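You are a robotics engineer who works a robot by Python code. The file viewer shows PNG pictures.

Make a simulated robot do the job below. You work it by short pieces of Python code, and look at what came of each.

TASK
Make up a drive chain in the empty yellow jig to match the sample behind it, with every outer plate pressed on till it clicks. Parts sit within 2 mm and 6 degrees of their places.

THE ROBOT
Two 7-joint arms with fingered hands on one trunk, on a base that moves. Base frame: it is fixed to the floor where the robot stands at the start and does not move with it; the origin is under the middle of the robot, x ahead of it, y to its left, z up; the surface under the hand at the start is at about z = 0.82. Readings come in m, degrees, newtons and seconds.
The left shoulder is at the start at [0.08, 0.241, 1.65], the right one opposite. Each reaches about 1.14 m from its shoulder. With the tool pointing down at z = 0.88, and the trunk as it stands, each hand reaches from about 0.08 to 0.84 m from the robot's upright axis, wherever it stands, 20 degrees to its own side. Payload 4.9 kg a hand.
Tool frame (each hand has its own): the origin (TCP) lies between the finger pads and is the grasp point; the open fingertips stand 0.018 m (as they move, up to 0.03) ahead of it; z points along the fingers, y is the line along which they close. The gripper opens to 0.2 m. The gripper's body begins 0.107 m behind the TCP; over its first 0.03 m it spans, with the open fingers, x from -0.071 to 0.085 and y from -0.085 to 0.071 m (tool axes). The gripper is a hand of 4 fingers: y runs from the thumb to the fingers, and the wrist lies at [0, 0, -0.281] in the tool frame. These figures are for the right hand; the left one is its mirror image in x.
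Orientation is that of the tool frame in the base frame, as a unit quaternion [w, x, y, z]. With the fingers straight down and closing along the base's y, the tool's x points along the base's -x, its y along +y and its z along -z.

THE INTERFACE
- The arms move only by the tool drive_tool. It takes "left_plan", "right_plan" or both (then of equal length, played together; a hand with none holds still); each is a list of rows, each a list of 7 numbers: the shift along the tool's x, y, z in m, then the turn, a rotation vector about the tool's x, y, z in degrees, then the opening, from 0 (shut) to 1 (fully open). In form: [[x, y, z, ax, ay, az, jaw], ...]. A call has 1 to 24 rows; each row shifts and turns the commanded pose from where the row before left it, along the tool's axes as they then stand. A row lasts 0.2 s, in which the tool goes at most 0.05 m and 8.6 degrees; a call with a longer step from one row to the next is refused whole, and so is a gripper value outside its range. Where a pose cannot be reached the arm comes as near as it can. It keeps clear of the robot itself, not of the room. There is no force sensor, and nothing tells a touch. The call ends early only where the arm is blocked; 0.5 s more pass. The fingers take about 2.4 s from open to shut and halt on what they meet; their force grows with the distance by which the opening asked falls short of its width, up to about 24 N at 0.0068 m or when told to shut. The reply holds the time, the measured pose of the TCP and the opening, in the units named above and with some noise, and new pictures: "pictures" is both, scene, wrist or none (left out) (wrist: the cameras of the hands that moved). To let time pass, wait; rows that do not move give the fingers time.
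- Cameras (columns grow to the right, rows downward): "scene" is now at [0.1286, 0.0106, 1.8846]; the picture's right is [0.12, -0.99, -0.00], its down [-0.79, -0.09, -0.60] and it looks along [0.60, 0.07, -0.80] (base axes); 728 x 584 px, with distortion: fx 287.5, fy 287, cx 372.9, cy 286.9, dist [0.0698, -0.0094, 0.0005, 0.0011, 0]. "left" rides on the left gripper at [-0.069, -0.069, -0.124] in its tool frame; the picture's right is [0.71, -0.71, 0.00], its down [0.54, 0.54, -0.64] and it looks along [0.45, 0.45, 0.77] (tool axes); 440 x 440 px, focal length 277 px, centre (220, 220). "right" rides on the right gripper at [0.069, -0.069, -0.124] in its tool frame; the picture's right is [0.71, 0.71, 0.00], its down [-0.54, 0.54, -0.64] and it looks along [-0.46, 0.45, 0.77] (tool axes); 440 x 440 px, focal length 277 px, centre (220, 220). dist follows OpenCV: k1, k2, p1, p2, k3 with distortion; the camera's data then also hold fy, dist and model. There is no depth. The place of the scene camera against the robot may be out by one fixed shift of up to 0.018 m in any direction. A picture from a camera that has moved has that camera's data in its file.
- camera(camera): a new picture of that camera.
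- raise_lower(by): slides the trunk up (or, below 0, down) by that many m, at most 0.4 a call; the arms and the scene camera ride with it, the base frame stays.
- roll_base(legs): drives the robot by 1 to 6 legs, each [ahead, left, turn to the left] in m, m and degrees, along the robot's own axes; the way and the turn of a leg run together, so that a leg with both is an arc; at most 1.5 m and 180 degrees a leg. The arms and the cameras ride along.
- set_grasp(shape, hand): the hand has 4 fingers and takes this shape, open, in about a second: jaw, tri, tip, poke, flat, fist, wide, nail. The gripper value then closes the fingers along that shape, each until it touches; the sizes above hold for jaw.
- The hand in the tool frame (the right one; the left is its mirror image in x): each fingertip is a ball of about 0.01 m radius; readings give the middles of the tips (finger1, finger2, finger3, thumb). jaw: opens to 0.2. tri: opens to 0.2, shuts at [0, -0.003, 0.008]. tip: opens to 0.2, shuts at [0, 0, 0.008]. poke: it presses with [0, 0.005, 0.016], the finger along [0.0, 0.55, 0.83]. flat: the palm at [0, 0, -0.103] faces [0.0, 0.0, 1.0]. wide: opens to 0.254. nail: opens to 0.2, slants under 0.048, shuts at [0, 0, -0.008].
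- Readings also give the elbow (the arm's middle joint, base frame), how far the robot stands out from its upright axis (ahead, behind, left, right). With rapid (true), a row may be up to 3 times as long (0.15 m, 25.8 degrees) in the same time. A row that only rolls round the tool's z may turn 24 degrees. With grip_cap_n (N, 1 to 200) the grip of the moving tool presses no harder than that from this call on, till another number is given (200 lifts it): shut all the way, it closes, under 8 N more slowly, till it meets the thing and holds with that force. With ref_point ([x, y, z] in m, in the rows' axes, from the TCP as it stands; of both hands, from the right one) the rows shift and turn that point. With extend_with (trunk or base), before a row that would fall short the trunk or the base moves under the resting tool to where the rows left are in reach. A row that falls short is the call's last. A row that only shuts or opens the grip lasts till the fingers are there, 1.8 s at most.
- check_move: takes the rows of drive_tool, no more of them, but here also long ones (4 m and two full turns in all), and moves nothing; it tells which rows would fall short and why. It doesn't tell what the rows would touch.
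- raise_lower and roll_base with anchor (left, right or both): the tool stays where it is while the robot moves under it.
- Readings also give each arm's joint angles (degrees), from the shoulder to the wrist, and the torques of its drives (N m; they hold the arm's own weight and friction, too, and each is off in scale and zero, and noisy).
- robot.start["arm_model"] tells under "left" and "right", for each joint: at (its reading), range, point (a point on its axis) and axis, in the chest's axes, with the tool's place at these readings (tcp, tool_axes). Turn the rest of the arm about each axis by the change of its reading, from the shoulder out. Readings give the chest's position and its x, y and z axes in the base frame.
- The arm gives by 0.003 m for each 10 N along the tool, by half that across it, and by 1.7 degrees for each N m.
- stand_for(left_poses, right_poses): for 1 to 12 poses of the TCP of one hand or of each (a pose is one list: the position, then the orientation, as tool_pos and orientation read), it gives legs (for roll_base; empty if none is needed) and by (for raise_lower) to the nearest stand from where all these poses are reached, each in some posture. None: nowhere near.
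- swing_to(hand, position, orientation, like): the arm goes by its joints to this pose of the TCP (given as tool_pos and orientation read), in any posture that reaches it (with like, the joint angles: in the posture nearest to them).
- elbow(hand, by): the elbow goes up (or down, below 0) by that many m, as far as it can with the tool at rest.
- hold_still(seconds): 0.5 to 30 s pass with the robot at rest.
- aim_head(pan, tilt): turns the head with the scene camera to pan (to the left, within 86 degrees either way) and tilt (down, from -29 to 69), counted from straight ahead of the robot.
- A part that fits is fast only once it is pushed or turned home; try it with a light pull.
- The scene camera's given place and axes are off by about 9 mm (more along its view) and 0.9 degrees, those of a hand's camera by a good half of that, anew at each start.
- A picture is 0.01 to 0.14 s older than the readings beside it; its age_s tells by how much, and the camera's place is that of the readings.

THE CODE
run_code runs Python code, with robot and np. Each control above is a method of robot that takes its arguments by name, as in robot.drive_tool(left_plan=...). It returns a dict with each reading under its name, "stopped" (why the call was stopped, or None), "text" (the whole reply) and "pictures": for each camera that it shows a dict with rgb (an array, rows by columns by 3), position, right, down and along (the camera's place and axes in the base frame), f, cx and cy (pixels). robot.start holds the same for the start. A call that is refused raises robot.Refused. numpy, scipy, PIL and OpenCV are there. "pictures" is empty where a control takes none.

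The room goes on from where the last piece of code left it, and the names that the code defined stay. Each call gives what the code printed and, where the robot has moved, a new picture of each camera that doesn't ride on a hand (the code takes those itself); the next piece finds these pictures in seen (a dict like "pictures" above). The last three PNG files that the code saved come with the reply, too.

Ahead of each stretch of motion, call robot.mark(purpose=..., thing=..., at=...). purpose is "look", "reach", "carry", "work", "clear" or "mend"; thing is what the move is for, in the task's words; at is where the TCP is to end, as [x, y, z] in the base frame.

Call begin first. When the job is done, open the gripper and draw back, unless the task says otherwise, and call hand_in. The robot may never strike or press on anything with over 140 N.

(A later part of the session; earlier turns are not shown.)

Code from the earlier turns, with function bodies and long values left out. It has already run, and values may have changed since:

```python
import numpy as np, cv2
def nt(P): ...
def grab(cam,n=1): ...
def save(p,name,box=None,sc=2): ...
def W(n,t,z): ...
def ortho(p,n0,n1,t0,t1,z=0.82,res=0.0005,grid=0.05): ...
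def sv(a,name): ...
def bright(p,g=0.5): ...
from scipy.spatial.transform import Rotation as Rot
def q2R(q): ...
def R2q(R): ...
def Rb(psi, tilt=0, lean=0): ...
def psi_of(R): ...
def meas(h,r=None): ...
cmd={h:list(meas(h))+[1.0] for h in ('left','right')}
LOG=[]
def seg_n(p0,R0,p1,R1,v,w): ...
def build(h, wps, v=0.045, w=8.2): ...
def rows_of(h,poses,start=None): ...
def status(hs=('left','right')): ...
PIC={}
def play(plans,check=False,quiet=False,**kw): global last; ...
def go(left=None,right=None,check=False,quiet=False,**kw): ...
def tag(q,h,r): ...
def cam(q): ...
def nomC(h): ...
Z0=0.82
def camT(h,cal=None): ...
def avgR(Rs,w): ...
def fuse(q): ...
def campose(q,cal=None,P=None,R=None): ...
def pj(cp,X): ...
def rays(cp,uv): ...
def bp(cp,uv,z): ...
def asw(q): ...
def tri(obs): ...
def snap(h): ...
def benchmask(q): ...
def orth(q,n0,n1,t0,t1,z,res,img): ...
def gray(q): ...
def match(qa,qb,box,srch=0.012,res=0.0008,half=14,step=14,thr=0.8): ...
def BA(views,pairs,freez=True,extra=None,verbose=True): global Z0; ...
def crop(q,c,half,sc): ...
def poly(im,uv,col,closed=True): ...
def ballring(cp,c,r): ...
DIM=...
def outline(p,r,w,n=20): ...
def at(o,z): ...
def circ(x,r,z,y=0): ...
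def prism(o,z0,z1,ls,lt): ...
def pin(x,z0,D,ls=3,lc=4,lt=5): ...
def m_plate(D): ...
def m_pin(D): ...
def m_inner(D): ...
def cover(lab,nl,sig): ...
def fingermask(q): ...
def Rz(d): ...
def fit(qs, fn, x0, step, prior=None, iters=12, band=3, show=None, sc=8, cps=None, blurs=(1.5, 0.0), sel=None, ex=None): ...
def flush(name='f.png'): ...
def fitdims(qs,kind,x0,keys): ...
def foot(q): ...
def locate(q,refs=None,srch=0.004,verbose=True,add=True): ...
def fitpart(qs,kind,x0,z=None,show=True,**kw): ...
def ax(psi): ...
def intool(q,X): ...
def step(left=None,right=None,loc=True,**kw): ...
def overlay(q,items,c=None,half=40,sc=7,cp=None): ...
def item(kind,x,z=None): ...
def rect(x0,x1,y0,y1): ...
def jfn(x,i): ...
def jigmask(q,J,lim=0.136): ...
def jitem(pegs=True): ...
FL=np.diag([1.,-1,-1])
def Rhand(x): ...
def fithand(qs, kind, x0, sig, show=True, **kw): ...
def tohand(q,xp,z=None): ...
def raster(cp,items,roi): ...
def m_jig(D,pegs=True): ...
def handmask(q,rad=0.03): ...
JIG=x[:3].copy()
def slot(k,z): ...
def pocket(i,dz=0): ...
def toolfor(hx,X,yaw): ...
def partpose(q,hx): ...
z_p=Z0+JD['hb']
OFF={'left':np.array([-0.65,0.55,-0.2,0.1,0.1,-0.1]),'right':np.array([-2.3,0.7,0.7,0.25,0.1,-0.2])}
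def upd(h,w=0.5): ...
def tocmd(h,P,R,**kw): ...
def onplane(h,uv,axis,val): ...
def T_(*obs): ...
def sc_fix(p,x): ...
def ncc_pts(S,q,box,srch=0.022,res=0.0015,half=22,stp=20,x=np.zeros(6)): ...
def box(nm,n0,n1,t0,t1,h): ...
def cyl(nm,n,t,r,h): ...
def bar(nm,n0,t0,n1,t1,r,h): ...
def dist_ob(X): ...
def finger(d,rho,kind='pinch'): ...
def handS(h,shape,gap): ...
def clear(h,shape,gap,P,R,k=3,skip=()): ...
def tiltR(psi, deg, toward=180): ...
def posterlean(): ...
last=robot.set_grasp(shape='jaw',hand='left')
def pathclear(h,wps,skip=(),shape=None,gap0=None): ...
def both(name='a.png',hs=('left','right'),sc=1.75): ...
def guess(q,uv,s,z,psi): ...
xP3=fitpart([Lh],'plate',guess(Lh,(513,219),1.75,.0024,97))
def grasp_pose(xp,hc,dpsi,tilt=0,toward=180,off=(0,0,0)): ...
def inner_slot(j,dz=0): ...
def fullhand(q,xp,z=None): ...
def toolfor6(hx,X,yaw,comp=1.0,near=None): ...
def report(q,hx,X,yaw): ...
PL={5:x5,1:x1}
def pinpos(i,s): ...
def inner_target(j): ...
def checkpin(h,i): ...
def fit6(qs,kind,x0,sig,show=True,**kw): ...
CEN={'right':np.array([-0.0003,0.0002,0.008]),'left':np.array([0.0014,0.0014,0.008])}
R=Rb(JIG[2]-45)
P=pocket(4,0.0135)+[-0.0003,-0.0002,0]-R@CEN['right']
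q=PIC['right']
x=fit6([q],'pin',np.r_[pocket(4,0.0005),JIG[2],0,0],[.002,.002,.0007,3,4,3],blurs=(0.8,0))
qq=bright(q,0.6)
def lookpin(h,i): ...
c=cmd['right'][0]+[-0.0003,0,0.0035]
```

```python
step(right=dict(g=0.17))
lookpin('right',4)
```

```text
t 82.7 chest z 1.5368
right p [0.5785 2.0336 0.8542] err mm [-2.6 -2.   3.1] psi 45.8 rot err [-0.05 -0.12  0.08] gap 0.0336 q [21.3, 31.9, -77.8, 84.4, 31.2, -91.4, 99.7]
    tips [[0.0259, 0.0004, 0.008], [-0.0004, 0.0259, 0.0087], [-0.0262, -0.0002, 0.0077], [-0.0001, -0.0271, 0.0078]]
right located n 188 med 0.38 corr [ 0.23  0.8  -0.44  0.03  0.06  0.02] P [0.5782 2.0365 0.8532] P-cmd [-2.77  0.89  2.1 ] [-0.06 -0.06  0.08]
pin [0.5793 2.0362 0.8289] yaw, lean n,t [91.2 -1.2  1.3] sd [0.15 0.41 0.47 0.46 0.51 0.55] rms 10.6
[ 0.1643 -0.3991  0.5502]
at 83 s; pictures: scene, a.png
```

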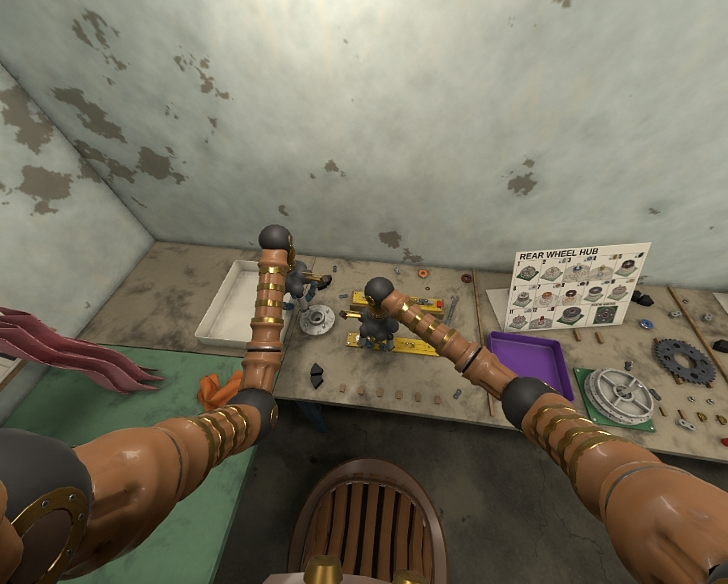

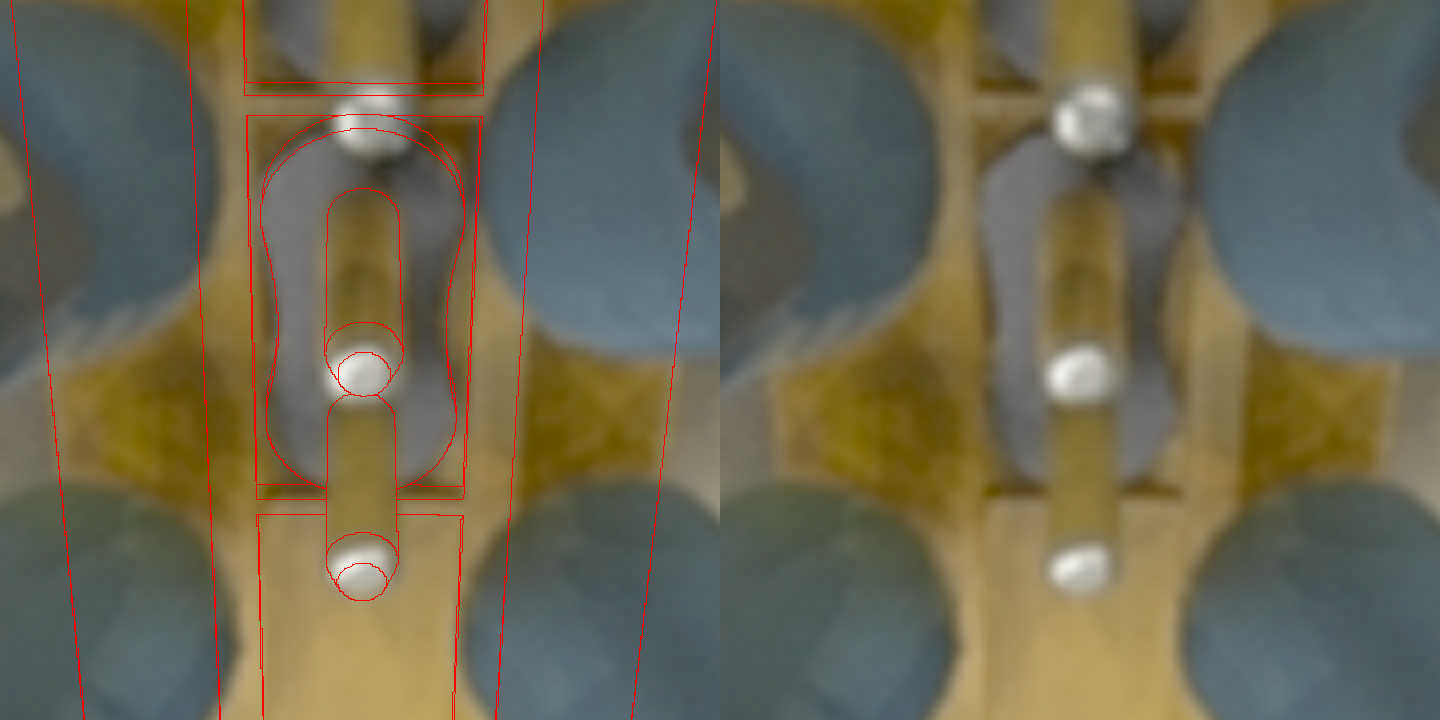

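```python
PL[4]=np.r_[pocket(4)[:2],JIG[2]]; TIPB=0.0135
c=cmd['right'][0]
Rw=[dict(p=c+[0,0,0.04],n=2),dict(p=[0.55,1.80,0.98],R=Rb(80),n=6),dict(p=[0.52,1.75,1.02],R=Rb(90),n=2)]
Lw=[dict(g=0.7,n=3),dict(p=[0.78,2.18,0.95],R=Rb(125),n=5),dict(p=[0.872,2.055,0.915],n=4),dict(p=[0.872,2.055,0.885],n=2)]
pathclear('left',Lw); pathclear('right',Rw)
robot.mark(purpose="reach",thing="inner link by the wall",at=list(W(0.887,2.039,0.84)))
step(Lw,Rw); upd('left')
save(PIC['left'],'a.png',sc=2.4)
```

```text
left path clearance (16.8, 'wall', 'row', 11, 'of', 14) low 47.4
right path clearance (2.8, 'chain', 'row', 0, 'of', 10) low 35.1
t 87.0 chest z 1.537
left p [0.8646 2.0692 0.9193] err mm [-7.4 14.2 34.3] psi 125.1 rot err [0.27 0.31 0.1 ] gap 0.1392 q [-11.4, 61.2, -6.6, 12.7, 5.9, -73.8, 48.0]
    tips [[-0.0792, -0.0001, 0.0084], [0.0007, 0.0791, 0.0087], [0.0793, 0.001, 0.0085], [-0.0005, -0.0788, 0.0082]]
right p [0.5163 1.7502 1.0248] err mm [-3.7  0.2  4.8] psi 90.0 rot err [-0.25 -0.26 -0.03] gap 0.0339 q [69.4, 53.9, -103.4, 122.7, 52.2, -99.3, 54.6]
    tips [[0.0273, -0.0003, 0.0078], [-0.0004, 0.0259, 0.0087], [-0.0269, 0.0007, 0.0084], [-0.0001, -0.0271, 0.0078]]
left located n 281 med 0.43 corr [ 0.75  0.02 -0.66  0.05 -0.02  0.04] P [0.8662 2.0685 0.9186] P-cmd [-5.78 13.47 33.56] [0.24 0.24 0.16]
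right located n 298 med 0.17 corr [ 0.56  0.62 -0.07  0.1   0.05  0.06] P [0.5166 1.7514 1.0234] P-cmd [-3.39  1.41  3.44] [-0.16 -0.13  0.04]
at 87 s; pictures: scene, a.png
```

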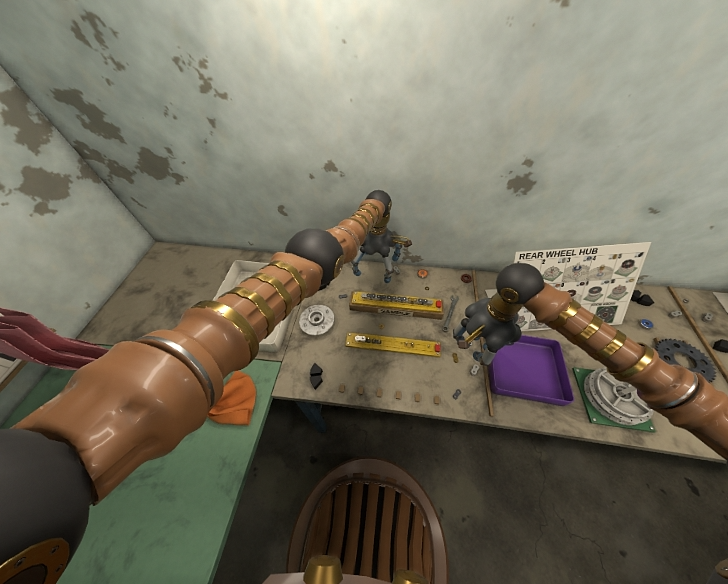

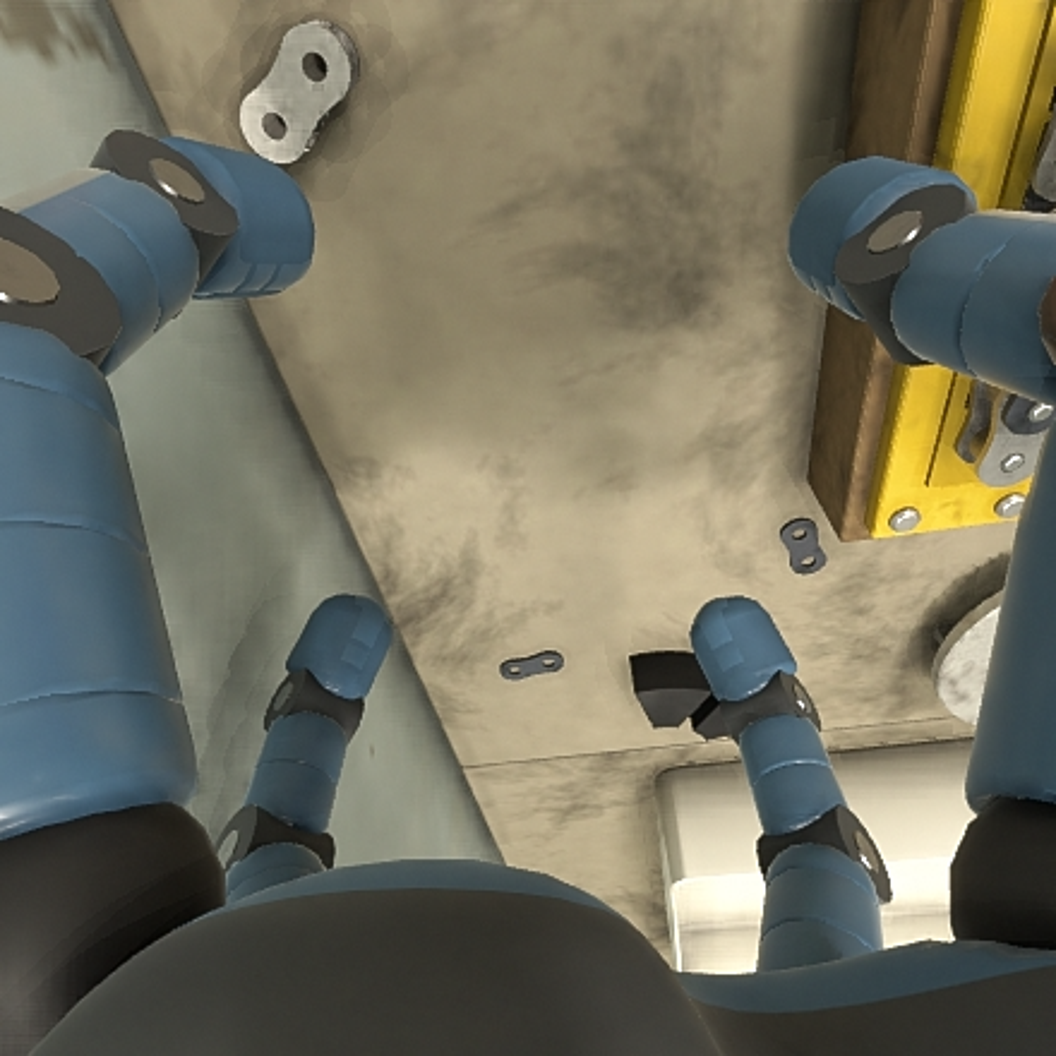

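```python
print(last['text'])
OFF['left']=np.array([0.3,0.7,0.5,0.1,0.15,0.1])
q=PIC['left']; Lj=q
xl=fitpart([q],'inner',guess(q,(296,93),2.4,.0146,40)); xP4=fitpart([q],'plate',guess(q,(532,665),2.4,.002,5)); xP3=fitpart([q],'plate',xP3); flush()
print('edge',[bp(campose(q),np.array(uv)/2.4,Z0) for uv in ((160,135),(465,765))],'sample',bp(campose(q),np.array((808,480))/2.4,Z0))
```

```text
time: 87.0
left_tool_pos: [1.9815, 1.0502, 0.9193]
left_orientation: [-0.003, 0.733, 0.68, 0.002]
left_finger_gap: 0.1392
left_shape: jaw
left_fingertips: [[-0.0792, -0.0001, 0.0084], [0.0007, 0.0791, 0.0087], [0.0793, 0.001, 0.0085], [-0.0005, -0.0788, 0.0082]]
left_joint angles: [-11.4, 61.2, -6.6, 12.7, 5.9, -73.8, 48.0]
left_joint torques: [1.0, 42.5, 0.64, 12.76, -0.18, -0.33, -0.01]
left_elbow: [1.7388, 1.3546, 1.3566]
left hand out of reach, approached as far as the arm can: row 12 (row 12: the arm is stretched; short by 0.02 m and 0.0 degrees)
right_tool_pos: [1.5099, 1.0247, 1.0248]
right_orientation: [0.003, 0.904, 0.427, -0.001]
right_finger_gap: 0.0339
right_shape: jaw
right_fingertips: [[0.0273, -0.0003, 0.0078], [-0.0004, 0.0259, 0.0087], [-0.0269, 0.0007, 0.0084], [-0.0001, -0.0271, 0.0078]]
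right_joint angles: [69.4, 53.9, -103.4, 122.7, 52.2, -99.3, 54.6]
right_joint torques: [-0.31, 21.51, 13.54, 6.42, 0.39, -0.04, -0.1]
right_elbow: [1.1016, 0.9546, 1.2629]
left joints allow a turn about the tool's z of: [220.0, -120.0]
right joints allow a turn about the tool's z of: [130.0, -260.0]
trunk travel left (down, up): [-0.554, 0.286]
robot x, y, heading: [1.2726, 1.54, -39.3]
stands out: [0.96, 0.3, 0.331, 0.651]
chest position: [1.2722, 1.5345, 1.537]
chest axes: [[0.7741, -0.6331, -0.0049], [0.6331, 0.7741, 0.0016], [0.0028, -0.0043, 1.0]]
head pan, tilt: [6.7, 52.9]
inner [ 0.9193  1.9911 34.4363] sd [0.04 0.04 0.21] rms 12.6
plate [ 0.899   2.2569 10.2177] sd [0.07 0.05 0.36] rms 7.6
plate [  0.764    2.1938 107.905 ] sd [0.05 0.05 0.26] rms 7.5
edge [array([0.9659, 1.9948, 0.8185]), array([0.9566, 2.3515, 0.8185])] sample [0.7648 2.1569 0.8185]
at 87 s; pictures: f.png
```

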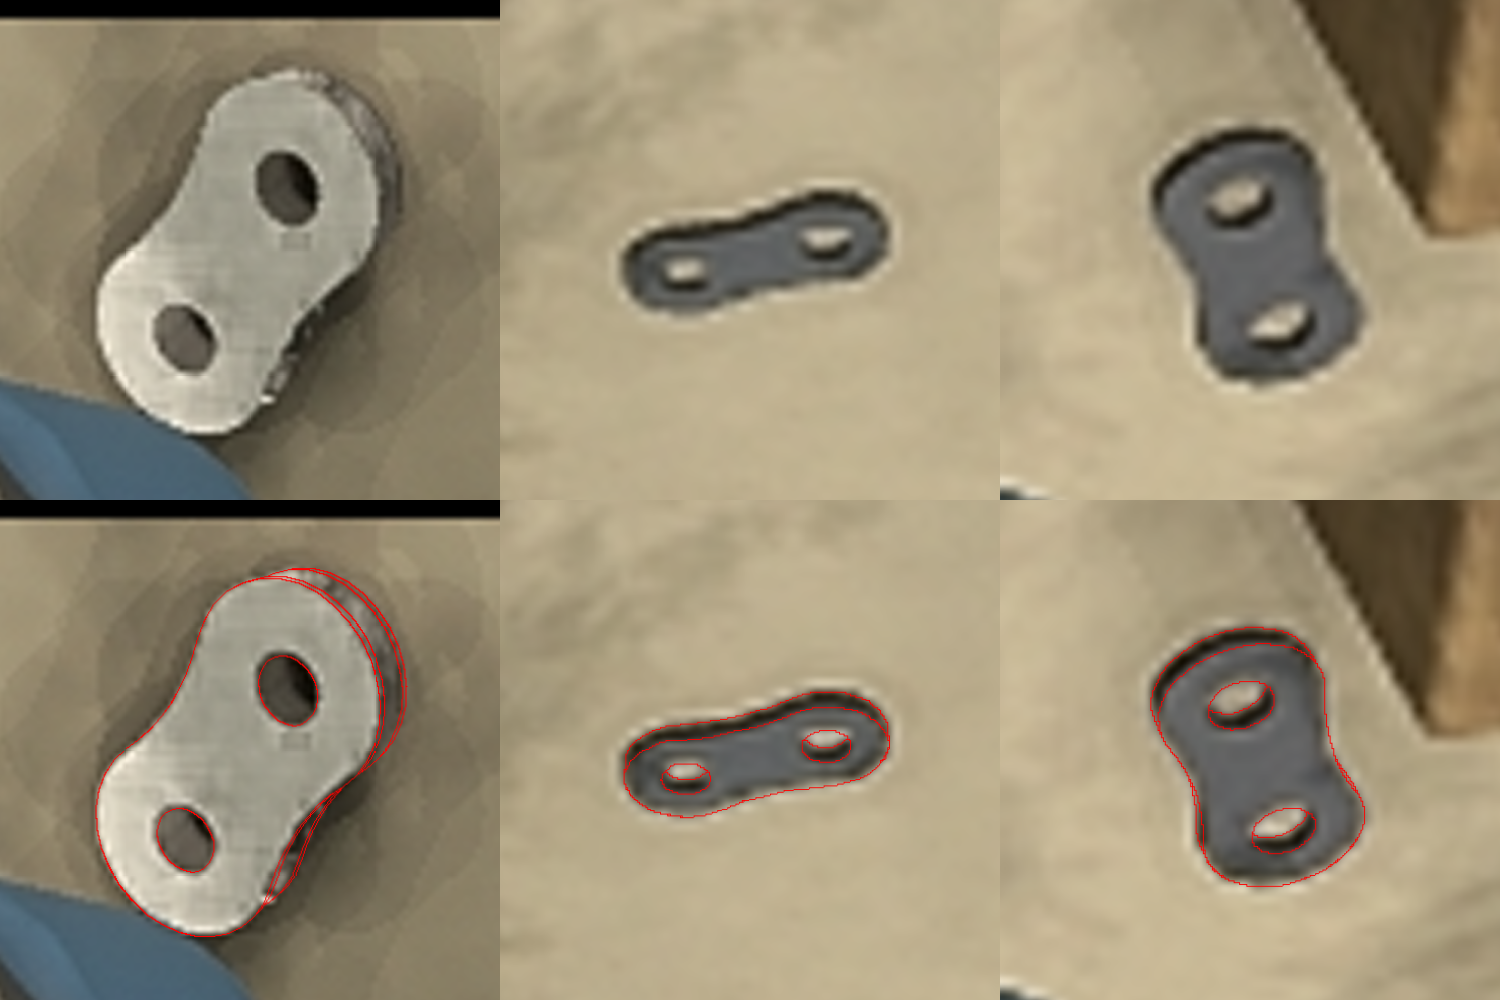

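```python
def resync(h,off=None):
    q=locate(snap(h)); o=OFF[h]
    cmd[h][0]=q['P']-o[:3]*1e-3; cmd[h][1]=Rot.from_rotvec(-np.radians(o[3:])).as_matrix()@q['R']; q['cp'],q['cR']=cmd[h][0].copy(),cmd[h][1].copy(); return q
_play=play
def play(plans,check=False,quiet=False,**kw):
    r=_play(plans,check,quiet,**kw)
    if not check:
        for l in r['text'].split('\n'):
            if any(k in l for k in ('reach','short','block','stopp')): print('!!',l)
    return r
robot.mark(purpose="reach",thing="inner link by the wall",at=list(W(0.887,2.039,0.84)))
last=robot.roll_base(legs=[[0.06,0,0]],anchor='both'); print(last['stopped'],nt(np.r_[last['robot x, y, heading'][:2],0]),last['robot x, y, heading'])
last=robot.raise_lower(by=-0.12,anchor='both'); print(last['text'])
resync('left'); resync('right')
```

```text
None [0.058  1.9929 0.    ] [1.3098, 1.5032, -39.5]
time: 91.4
left_tool_pos: [1.9792, 1.0543, 0.9194]
left_orientation: [-0.001, 0.732, 0.681, 0.001]
left_finger_gap: 0.1392
left_shape: jaw
left_fingertips: [[-0.0792, -0.0001, 0.0084], [0.0007, 0.0791, 0.0087], [0.0793, 0.001, 0.0085], [-0.0005, -0.0788, 0.0082]]
left_joint angles: [-9.0, 42.3, -7.6, 66.7, 5.3, -108.5, 51.4]
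left_joint torques: [0.87, 37.85, 1.61, 13.19, -0.08, -0.12, -0.02]
left_elbow: [1.742, 1.3893, 1.1162]
right_tool_pos: [1.5098, 1.0255, 1.0247]
right_orientation: [0.003, 0.904, 0.428, -0.001]
right_finger_gap: 0.0339
right_shape: jaw
right_fingertips: [[0.0273, -0.0003, 0.0078], [-0.0004, 0.0259, 0.0087], [-0.0269, 0.0007, 0.0084], [-0.0001, -0.0271, 0.0078]]
right_joint angles: [70.1, 56.9, -93.4, 138.4, 63.9, -112.1, 64.1]
right_joint torques: [0.07, 21.03, 11.48, 4.28, 0.34, 0.28, -0.14]
right_elbow: [1.1359, 0.9008, 1.1652]
trunk travel left (down, up): [-0.433, 0.407]
robot x, y, heading: [1.3097, 1.5033, -39.5]
stands out: [0.895, 0.3, 0.328, 0.668]
chest position: [1.3169, 1.4984, 1.4142]
chest axes: [[0.775, -0.6319, -0.0044], [0.6319, 0.775, 0.0015], [0.0025, -0.004, 1.0]]
head pan, tilt: [6.7, 52.9]
left located n 493 med 0.21 corr [ 1.49 -0.64  0.54  0.07  0.04 -0.07] P [0.8612 2.0698 0.9208] P-cmd [-10.76  14.83  35.75] [0.24 0.2  0.24]
right located n 591 med 0.14 corr [ 0.48  0.85 -0.78  0.08  0.08  0.06] P [0.5163 1.7519 1.0244] P-cmd [-3.7   1.95  4.37] [-0.16 -0.16  0.15]
at 91 s; pictures: scene
```

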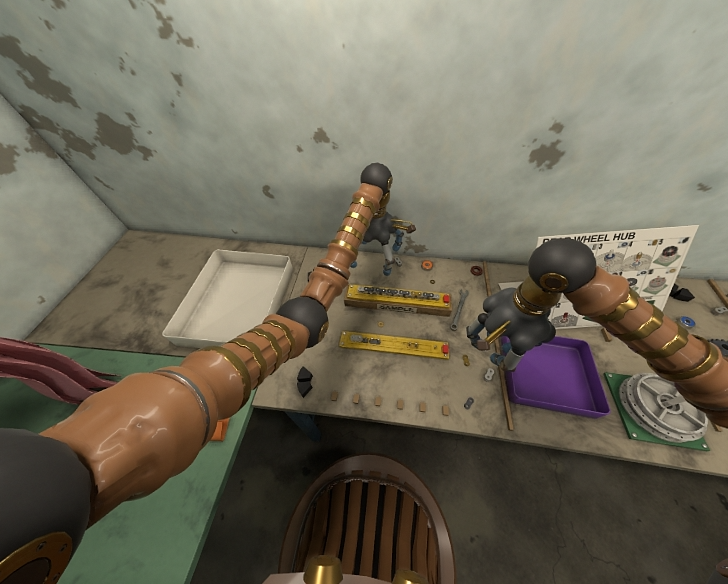

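```python
print(onplane('left',np.array([165,180])/2.4,1,-0.012),onplane('left',np.array([10,270])/2.4,1,-0.013))
OFF['right']=np.array([-3.3,1.3,3.0,-0.1,-0.1,0.0])
R=Rb(133); P=np.r_[xl[:2],Z0+0.0146]+ax(133)*0.055-R@CEN['left']
print(P,clear('left','jaw',.139,P,R))
Lw=[tocmd('left',P+[0,0,0.035],R,n=3),tocmd('left',P,R,n=3)]
go(Lw,check=True)
step(Lw); 
xl=fitpart([PIC['left']],'inner',xl,show=False); print(intool(PIC['left'],np.r_[xl[:2],Z0]))
save(PIC['left'],'a.png',sc=2.2)
```

```text
[-0.0891 -0.012  -0.0218] [-0.089  -0.013  -0.0592]
[0.8817 2.0293 0.8411] [(13.8, 'wall'), (43.3, 'sample'), (56.3, 'schain'), ('low', 3.1)]
every row is in reach
left fingertips at the last pose, as now bent (base frame): [[1.974, 0.933, 0.832], [2.048, 1.017, 0.831], [1.964, 1.091, 0.832], [1.891, 1.007, 0.832]]
t 93.8 chest z 1.4143
left p [0.8794 2.0303 0.8413] err mm [-2.1  1.6  0.7] psi 133.0 rot err [0.1  0.15 0.15] gap 0.1392 q [-13.2, 45.7, -5.9, 49.1, 4.1, -94.4, 60.4]
    tips [[-0.0792, -0.0001, 0.0084], [0.0007, 0.0791, 0.0087], [0.0793, 0.001, 0.0085], [-0.0005, -0.0788, 0.0082]]
left located n 184 med 0.34 corr [ 1.79  0.41 -0.14  0.08  0.01 -0.12] P [0.8816 2.0305 0.8406] P-cmd [0.2  1.9  0.06] [ 0.21  0.19 -0.02]
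inner [ 0.9193  1.9908 34.5303] sd [0.03 0.03 0.18] rms 9.4
[-0.0548  0.0006  0.0221]
at 94 s; pictures: scene, a.png
```

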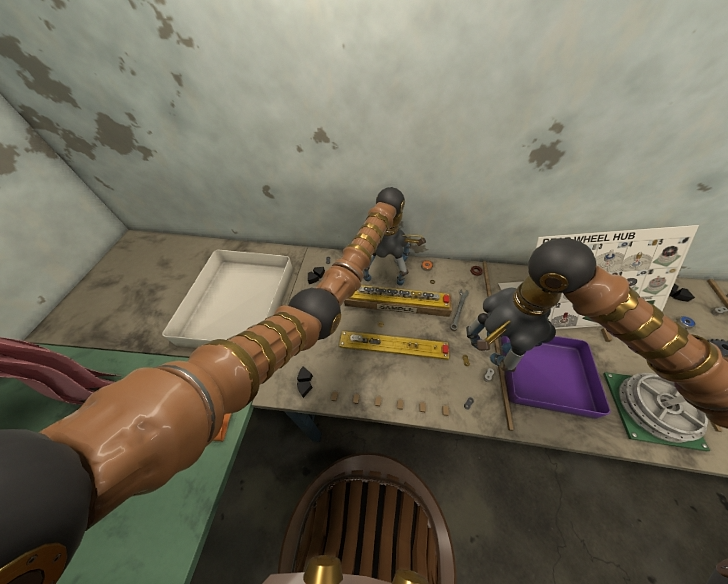

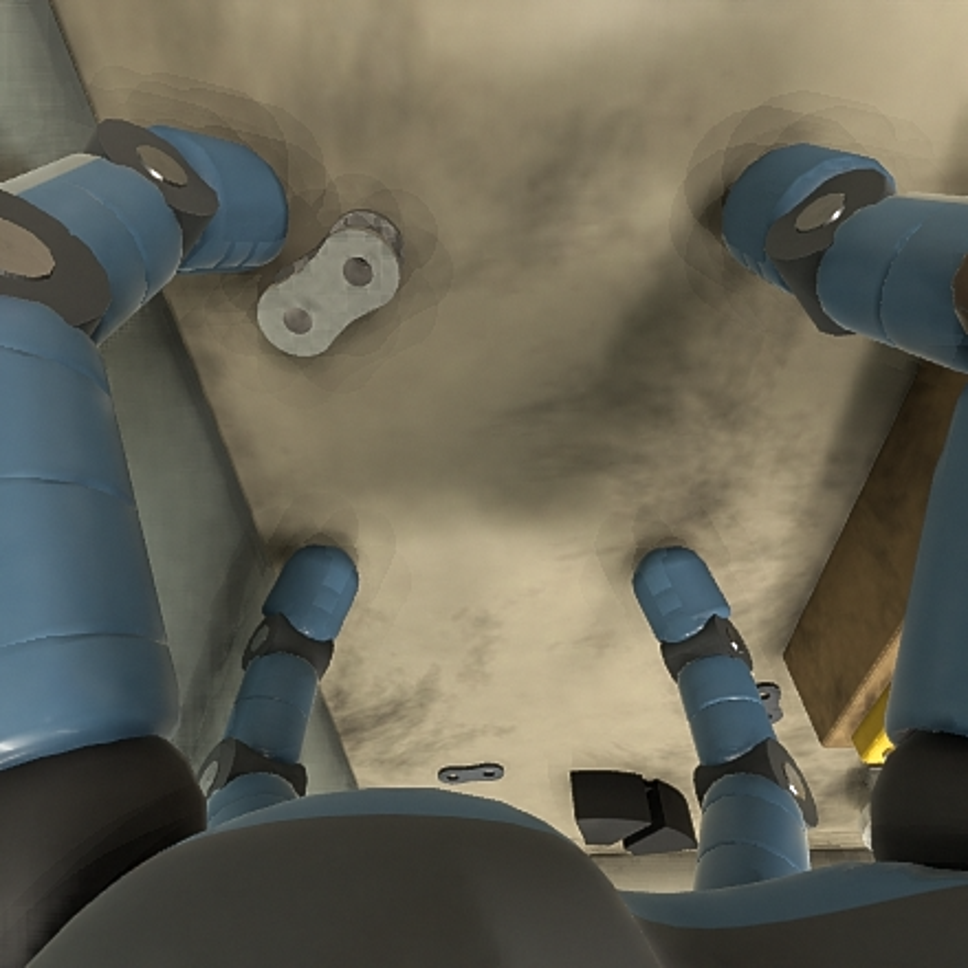

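```python
robot.mark(purpose="work",thing="inner link, drawn away from the wall",at=list(W(*(P+ax(133)*0.026))))
c=cmd['left'][0]
step(left=[dict(p=c+ax(133)*0.026,n=5)]+[dict(g=g,p=c+ax(133)*(0.026+0.0003*i)) for i,g in enumerate(np.linspace(0.65,0.25,9))],grip_cap_n=7)
save(PIC['left'],'a.png',sc=2.2)
```

```text
t 100.5 chest z 1.4143
left p [0.8611 2.053  0.8398] err mm [-1.   3.6 -0.8] psi 133.0 rot err [0.21 0.14 0.15] gap 0.0488 q [-11.7, 41.2, -5.8, 57.2, 3.8, -98.1, 59.4]
    tips [[-0.0321, -0.0007, 0.0071], [0.0002, 0.0316, 0.0062], [0.0311, -0.0009, 0.007], [0.0007, -0.0324, 0.0075]]
left located n 53 med 0.25 corr [ 1.62 -0.74  0.21 -0.05  0.01 -0.03] P [0.8626 2.052  0.8404] P-cmd [ 0.53  2.58 -0.16] [0.18 0.2  0.14]
at 101 s; pictures: scene, a.png
```

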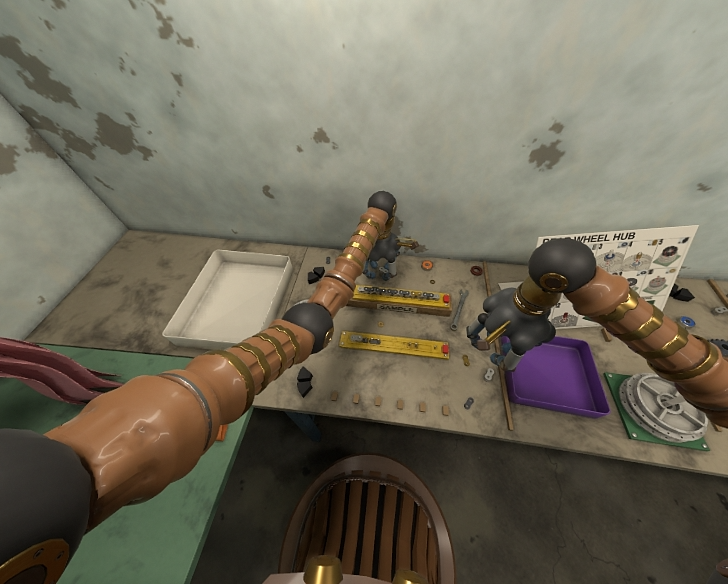

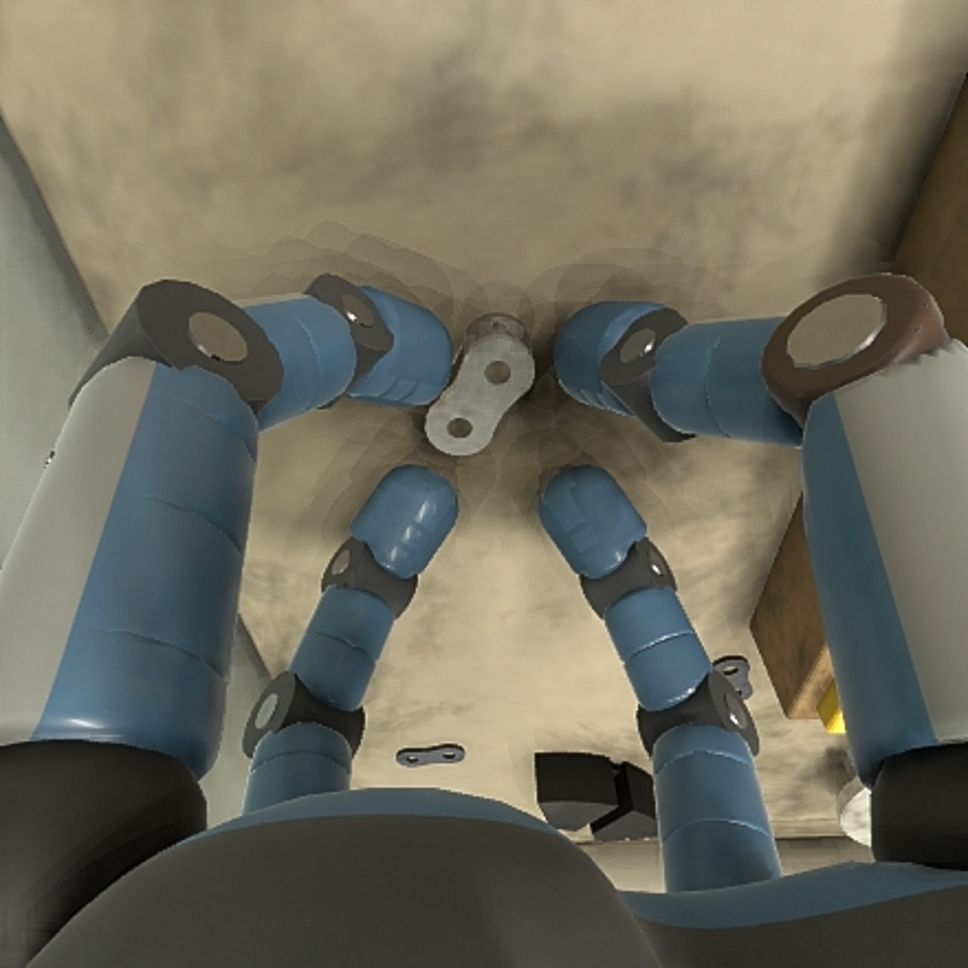

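```python
q=PIC['left']; upd('left')
xl=fitpart([q],'inner',guess(q,(479,398),2.2,.0146,55)); flush()
def jawpose(h,xp,hc,dpsi,tilt=0,toward=180):
    R=tiltR(xp[2]+dpsi,tilt,toward); return np.r_[xp[:2],Z0+hc]-R@CEN[h],R
P,R=jawpose('left',xl,0.0148,45); print(P,psi_of(R),clear('left','jaw',.046,P,R))
```

```text
inner [ 0.8674  2.0407 58.3735] sd [0.04 0.04 0.21] rms 10.2
[0.8663 2.039  0.8413] 103.37352880570415 [(21.1, 'wall'), (32.7, 'sample'), (33.7, 'schain'), ('low', 3.3)]
at 101 s; pictures: f.png
```

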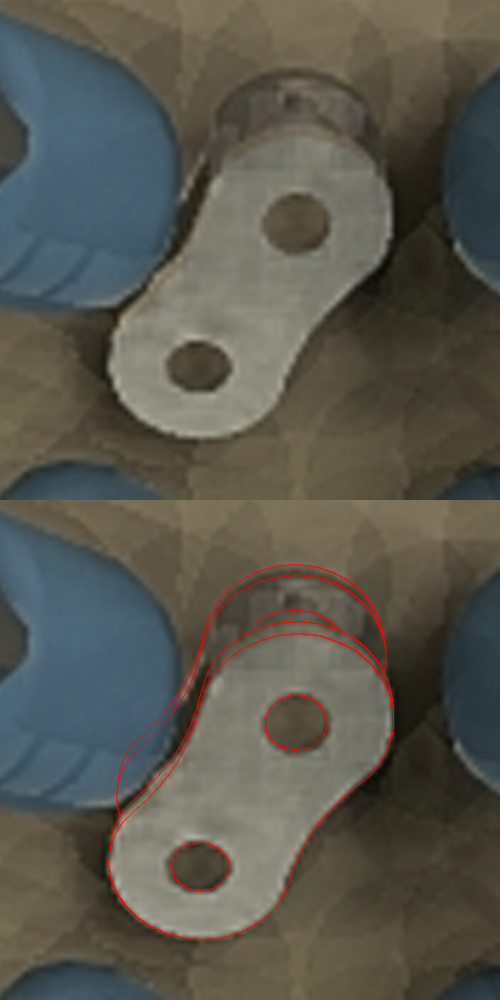

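```python
w=tocmd('left',P,R)
robot.mark(purpose="reach",thing="inner link",at=list(W(*P)))
step(left=[dict(p=w['p']+[0,0,0.001],R=Rb(127),n=2),dict(p=w['p'],R=w['R'],n=3),dict(g=0.0)],grip_cap_n=6)
Li=PIC['left']
a=fithand([Li],'inner',fullhand(Li,xl),[.003,.003,.0005,10,1,1]); flush()
```

```text
t 103.6 chest z 1.4142
left p [0.8629 2.0402 0.8401] err mm [-3.   2.8 -1. ] psi 103.3 rot err [-0.08 -0.12 -0.  ] gap 0.0247 q [-9.9, 42.4, -11.2, 55.5, 7.7, -97.0, 32.3]
    tips [[-0.0197, 0.0012, 0.0086], [-0.0016, 0.0192, 0.0076], [0.0194, -0.0006, 0.007], [0.0001, -0.0215, 0.0072]]
left located n 118 med 0.24 corr [ 1.11 -0.15  0.59  0.02  0.03  0.05] P [0.865  2.04   0.8408] P-cmd [-0.94  2.58 -0.28] [0.03 0.01 0.02]
in hand [ 5.71  3.8  21.95] [-44.   -2.2   3.2] sd [0.22 0.22 0.28 0.49 0.68 0.62] rms 8.7
at 104 s; pictures: scene, f.png
```

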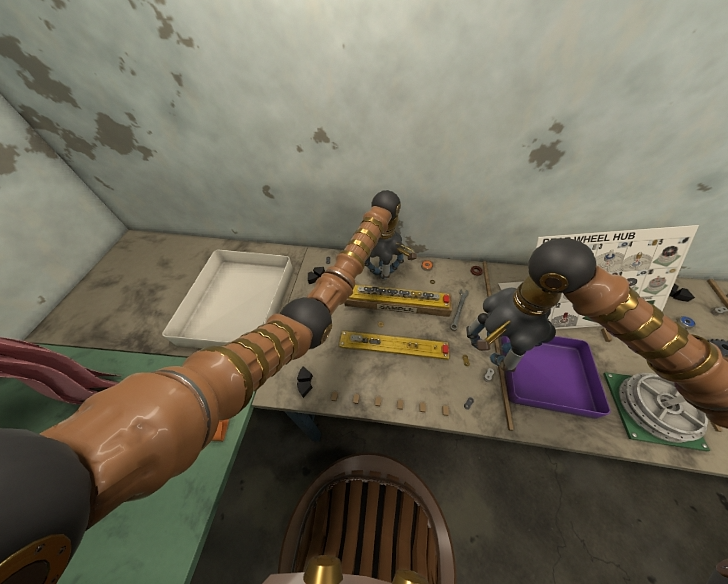

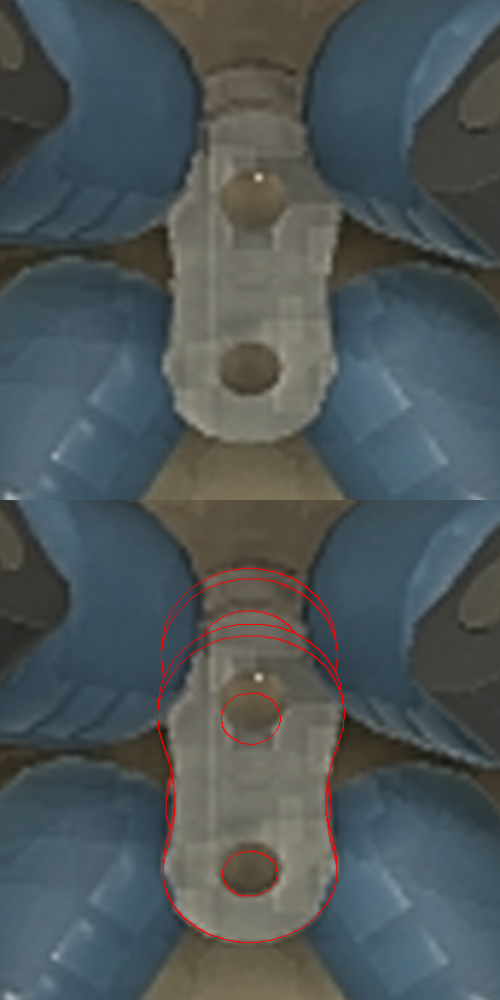

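```python
for t0_ in ((0,0),(-6,6),(6,-6)):
    a=fithand([Li],'inner',[.002,.002,.019,-45,*t0_],[.003,.003,.003,10,10,10])
flush(); print(Li['tips'])
```

```text
in hand [ 0.81  4.08 17.07] [-46.1 -16.6  -3.4] sd [0.23 0.23 0.29 0.47 0.61 0.66] rms 8.8
in hand [ 0.41  3.76 16.57] [-46.2 -16.4  -3.8] sd [0.25 0.27 0.34 0.47 0.68 0.66] rms 8.9
in hand [ 3.38  4.72 19.92] [-45.7 -14.    1.3] sd [0.29 0.28 0.34 0.5  0.9  0.95] rms 8.8
[[-0.0197  0.0012  0.0086]
 [-0.0016  0.0192  0.0076]
 [ 0.0194 -0.0006  0.007 ]
 [ 0.0001 -0.0215  0.0072]]
at 104 s; pictures: f.png
```

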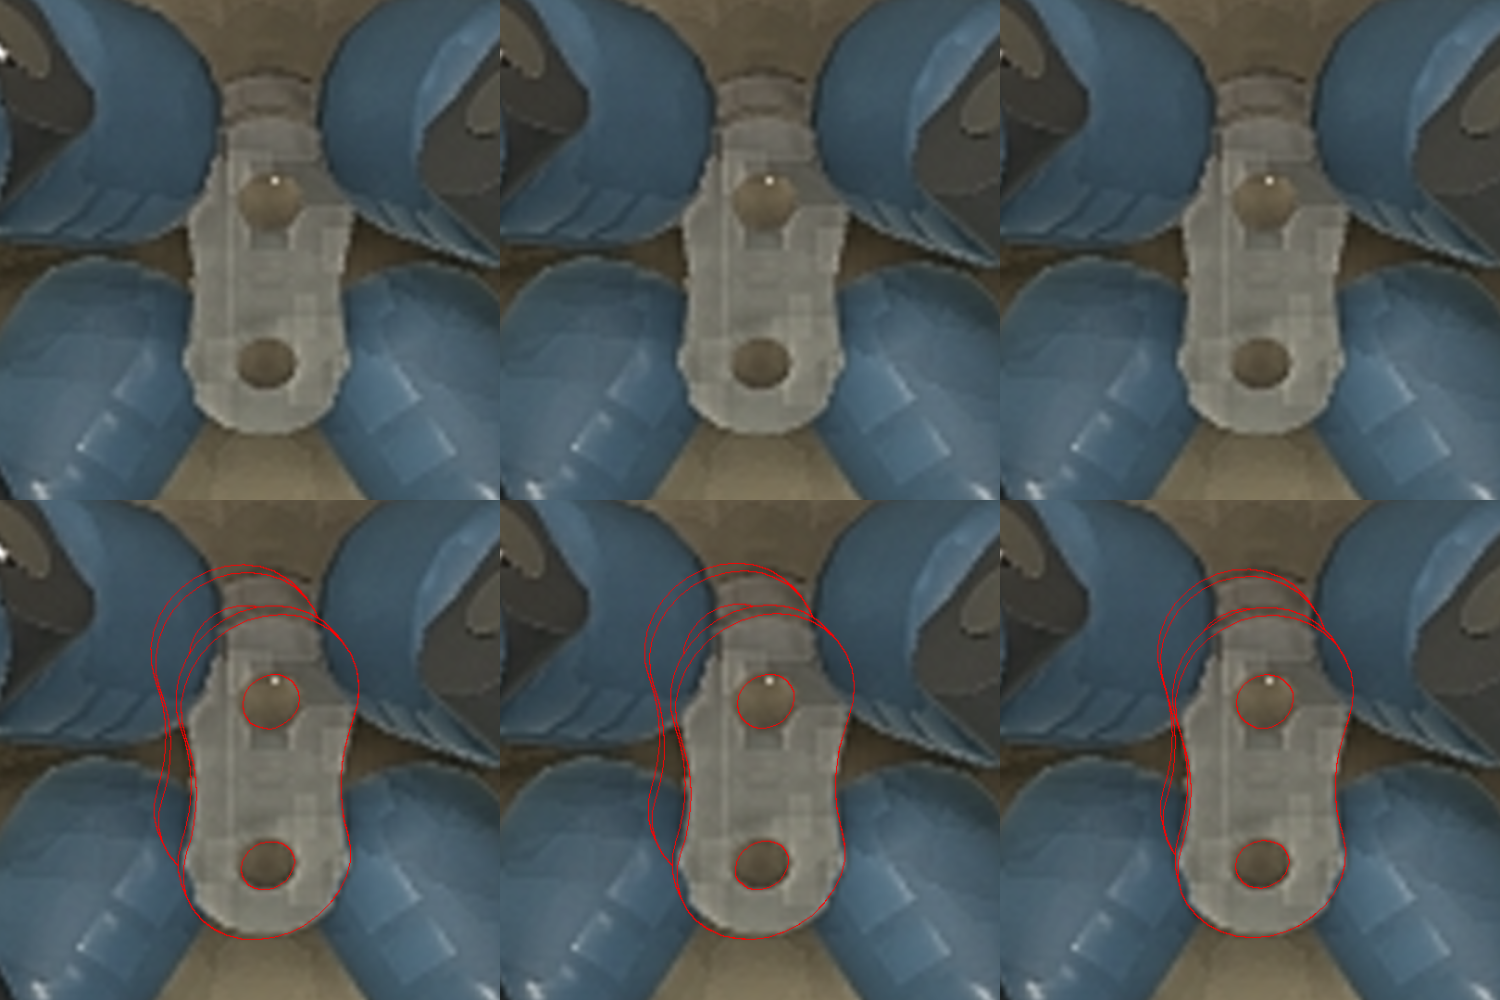

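```python
def Rhand(x): return FL@Rz(x[3])@Rot.from_euler('YX',[x[5],x[4]],degrees=True).as_matrix()   # x[4] roll, x[5] pitch
X,yw=inner_target(5)
cl=cmd['left'][0]; OFF['left']=np.array([-0.8,1.8,0.0,0.0,0.0,0.0])
Lw=[dict(p=cl+[0,0,0.02],n=2),dict(p=cl+[-0.01,0,0.085],n=2),dict(p=[0.68,2.052,0.925],R=Rb(128)),tocmd('left',X+[0,0,0.052],Rb(135.5),n=4)]
pathclear('left',Lw,gap0=.024); go(Lw,check=True)
robot.mark(purpose="carry",thing="inner link",at=list(W(*(X+[0,0,.018]))))
step(Lw); upd('left',0.7)
hl=fithand([PIC['left']],'inner',[.002,.002,.018,-45,0,0],[.003,.003,.003,10,2,10]); flush()
print(nt(np.array(last['left_elbow'])))
sv(overlay(PIC['left'],[jitem(),item('pin',PL[5],z_p),item('pin',PL[4],z_p)],c=(225,160),half=70,sc=8),'a.png')
```

```text
pin distance 18.82
left path clearance (10.7, 'chain', 'row', 11, 'of', 12) low 13.1
every row is in reach
left fingertips at the last pose, as now bent (base frame): [[1.755, 1.202, 0.875], [1.771, 1.223, 0.875], [1.748, 1.242, 0.876], [1.731, 1.22, 0.876]]
t 107.4 chest z 1.4146
left p [0.5778 2.0543 0.8832] err mm [-2.   0.6  0.5] psi 135.7 rot err [ 0.11 -0.12  0.22] gap 0.0223 q [43.9, 39.7, -92.2, 115.1, 41.8, -107.5, 109.7]
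    tips [[-0.0195, 0.0003, 0.0081], [-0.0003, 0.0198, 0.0085], [0.0196, -0.0003, 0.0068], [-0.0001, -0.0216, 0.0075]]
left located n 99 med 0.22 corr [ 0.65  0.28  0.24 -0.1  -0.03 -0.01] P [0.5788 2.0544 0.8837] P-cmd [-1.    0.67  0.95] [-0.   -0.17  0.22]
in hand [ 3.33  1.73 17.63] [-45.4   0.6  -7.7] sd [0.37 0.29 0.45 0.56 0.94 0.66] rms 12.0
[0.3735 2.4037 1.0697]
at 107 s; pictures: scene, f.png, a.png
```

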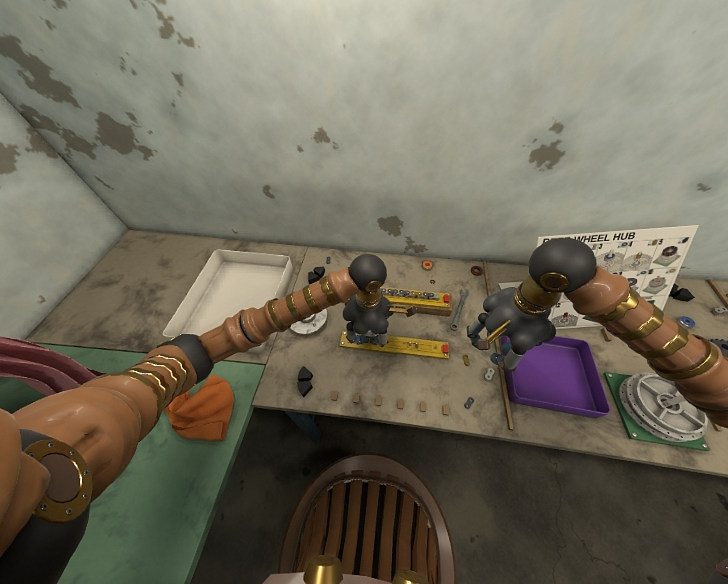

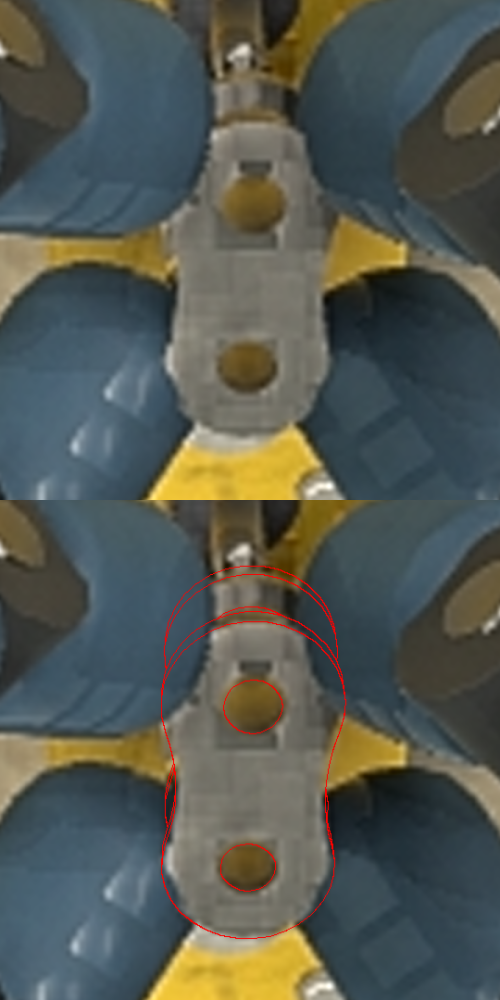

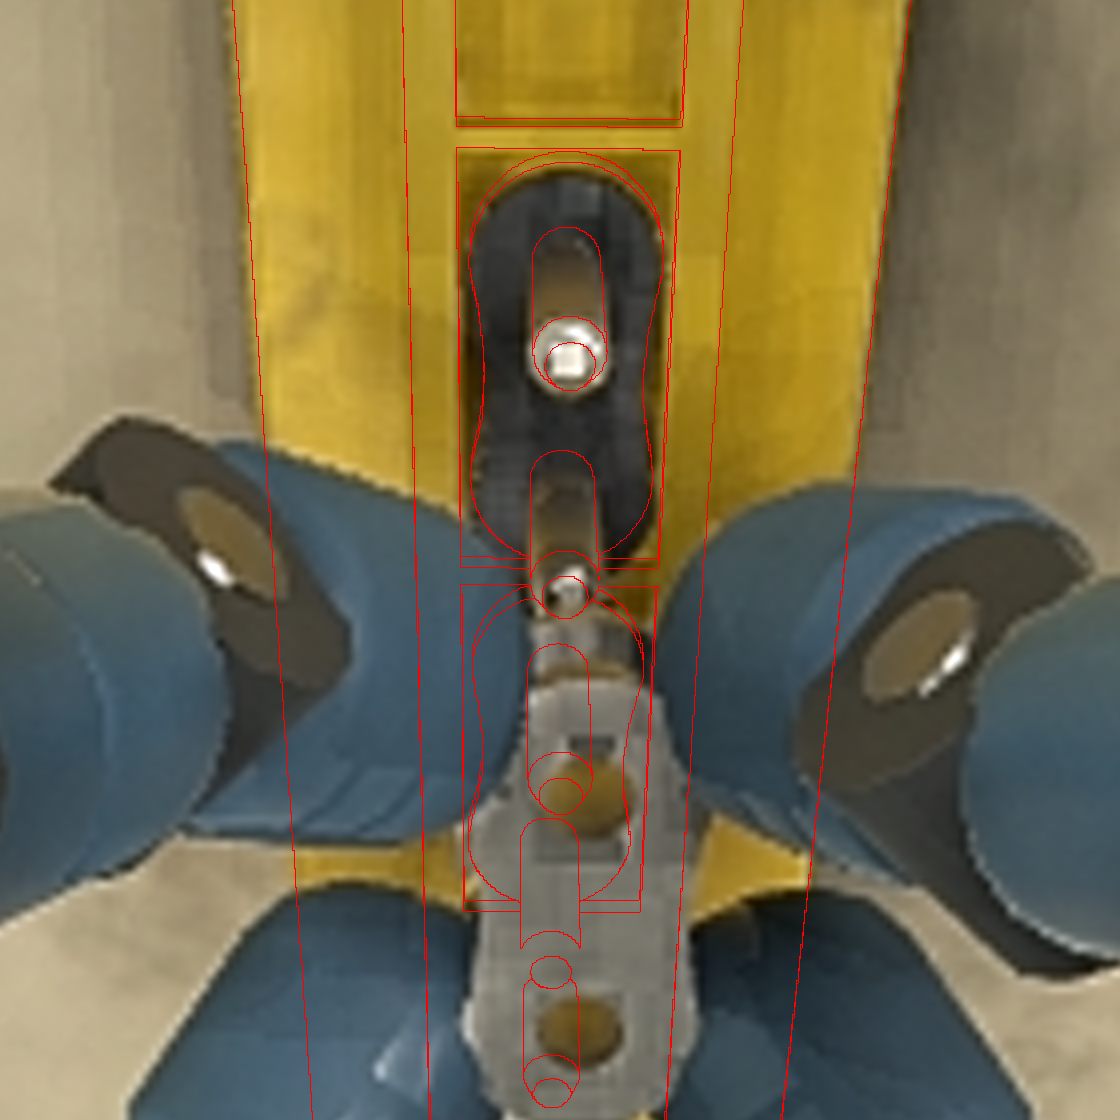

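```python
Rk=[q for q in LOG if q['h']=='right' and q.get('time')==82.7][0]
Lk=PIC['left']
x=fit6([Lk,Rk],'pin',np.r_[pocket(4,0.0),JIG[2],0,0],[.002,.002,.001,3,4,4],blurs=(0.8,0)); print((x[:3]-pocket(4))*1e3)
x=fit6([Lk],'pin',np.r_[pocket(4,0.0),JIG[2],0,0],[.002,.002,.001,3,4,4],blurs=(0.8,0)); print((x[:3]-pocket(4))*1e3)
flush()
print('tops',tri([(Lk,np.array([225-70+568/8-.5,160-70+356/8-.5])),(Rk,pj(campose(Rk),pocket(4)+[0,0,.008]).round()-45+np.array([362,570])/8-.5)])-pocket(4))
```

```text
pin [0.579  2.0383 0.8282] yaw, lean n,t [91.2 -0.4 -3.5] sd [0.07 0.12 0.09 0.27 0.27 0.33] rms 10.8
[-0.1935  1.7261 -0.0954]
pin [0.5789 2.0381 0.829 ] yaw, lean n,t [91.5  0.6 -3.6] sd [0.08 0.23 0.44 0.41 0.37 0.44] rms 13.6
[-0.2237  1.4946  0.6525]
tops [ 0.0002 -0.0096  0.0214]
at 107 s; pictures: f.png
```

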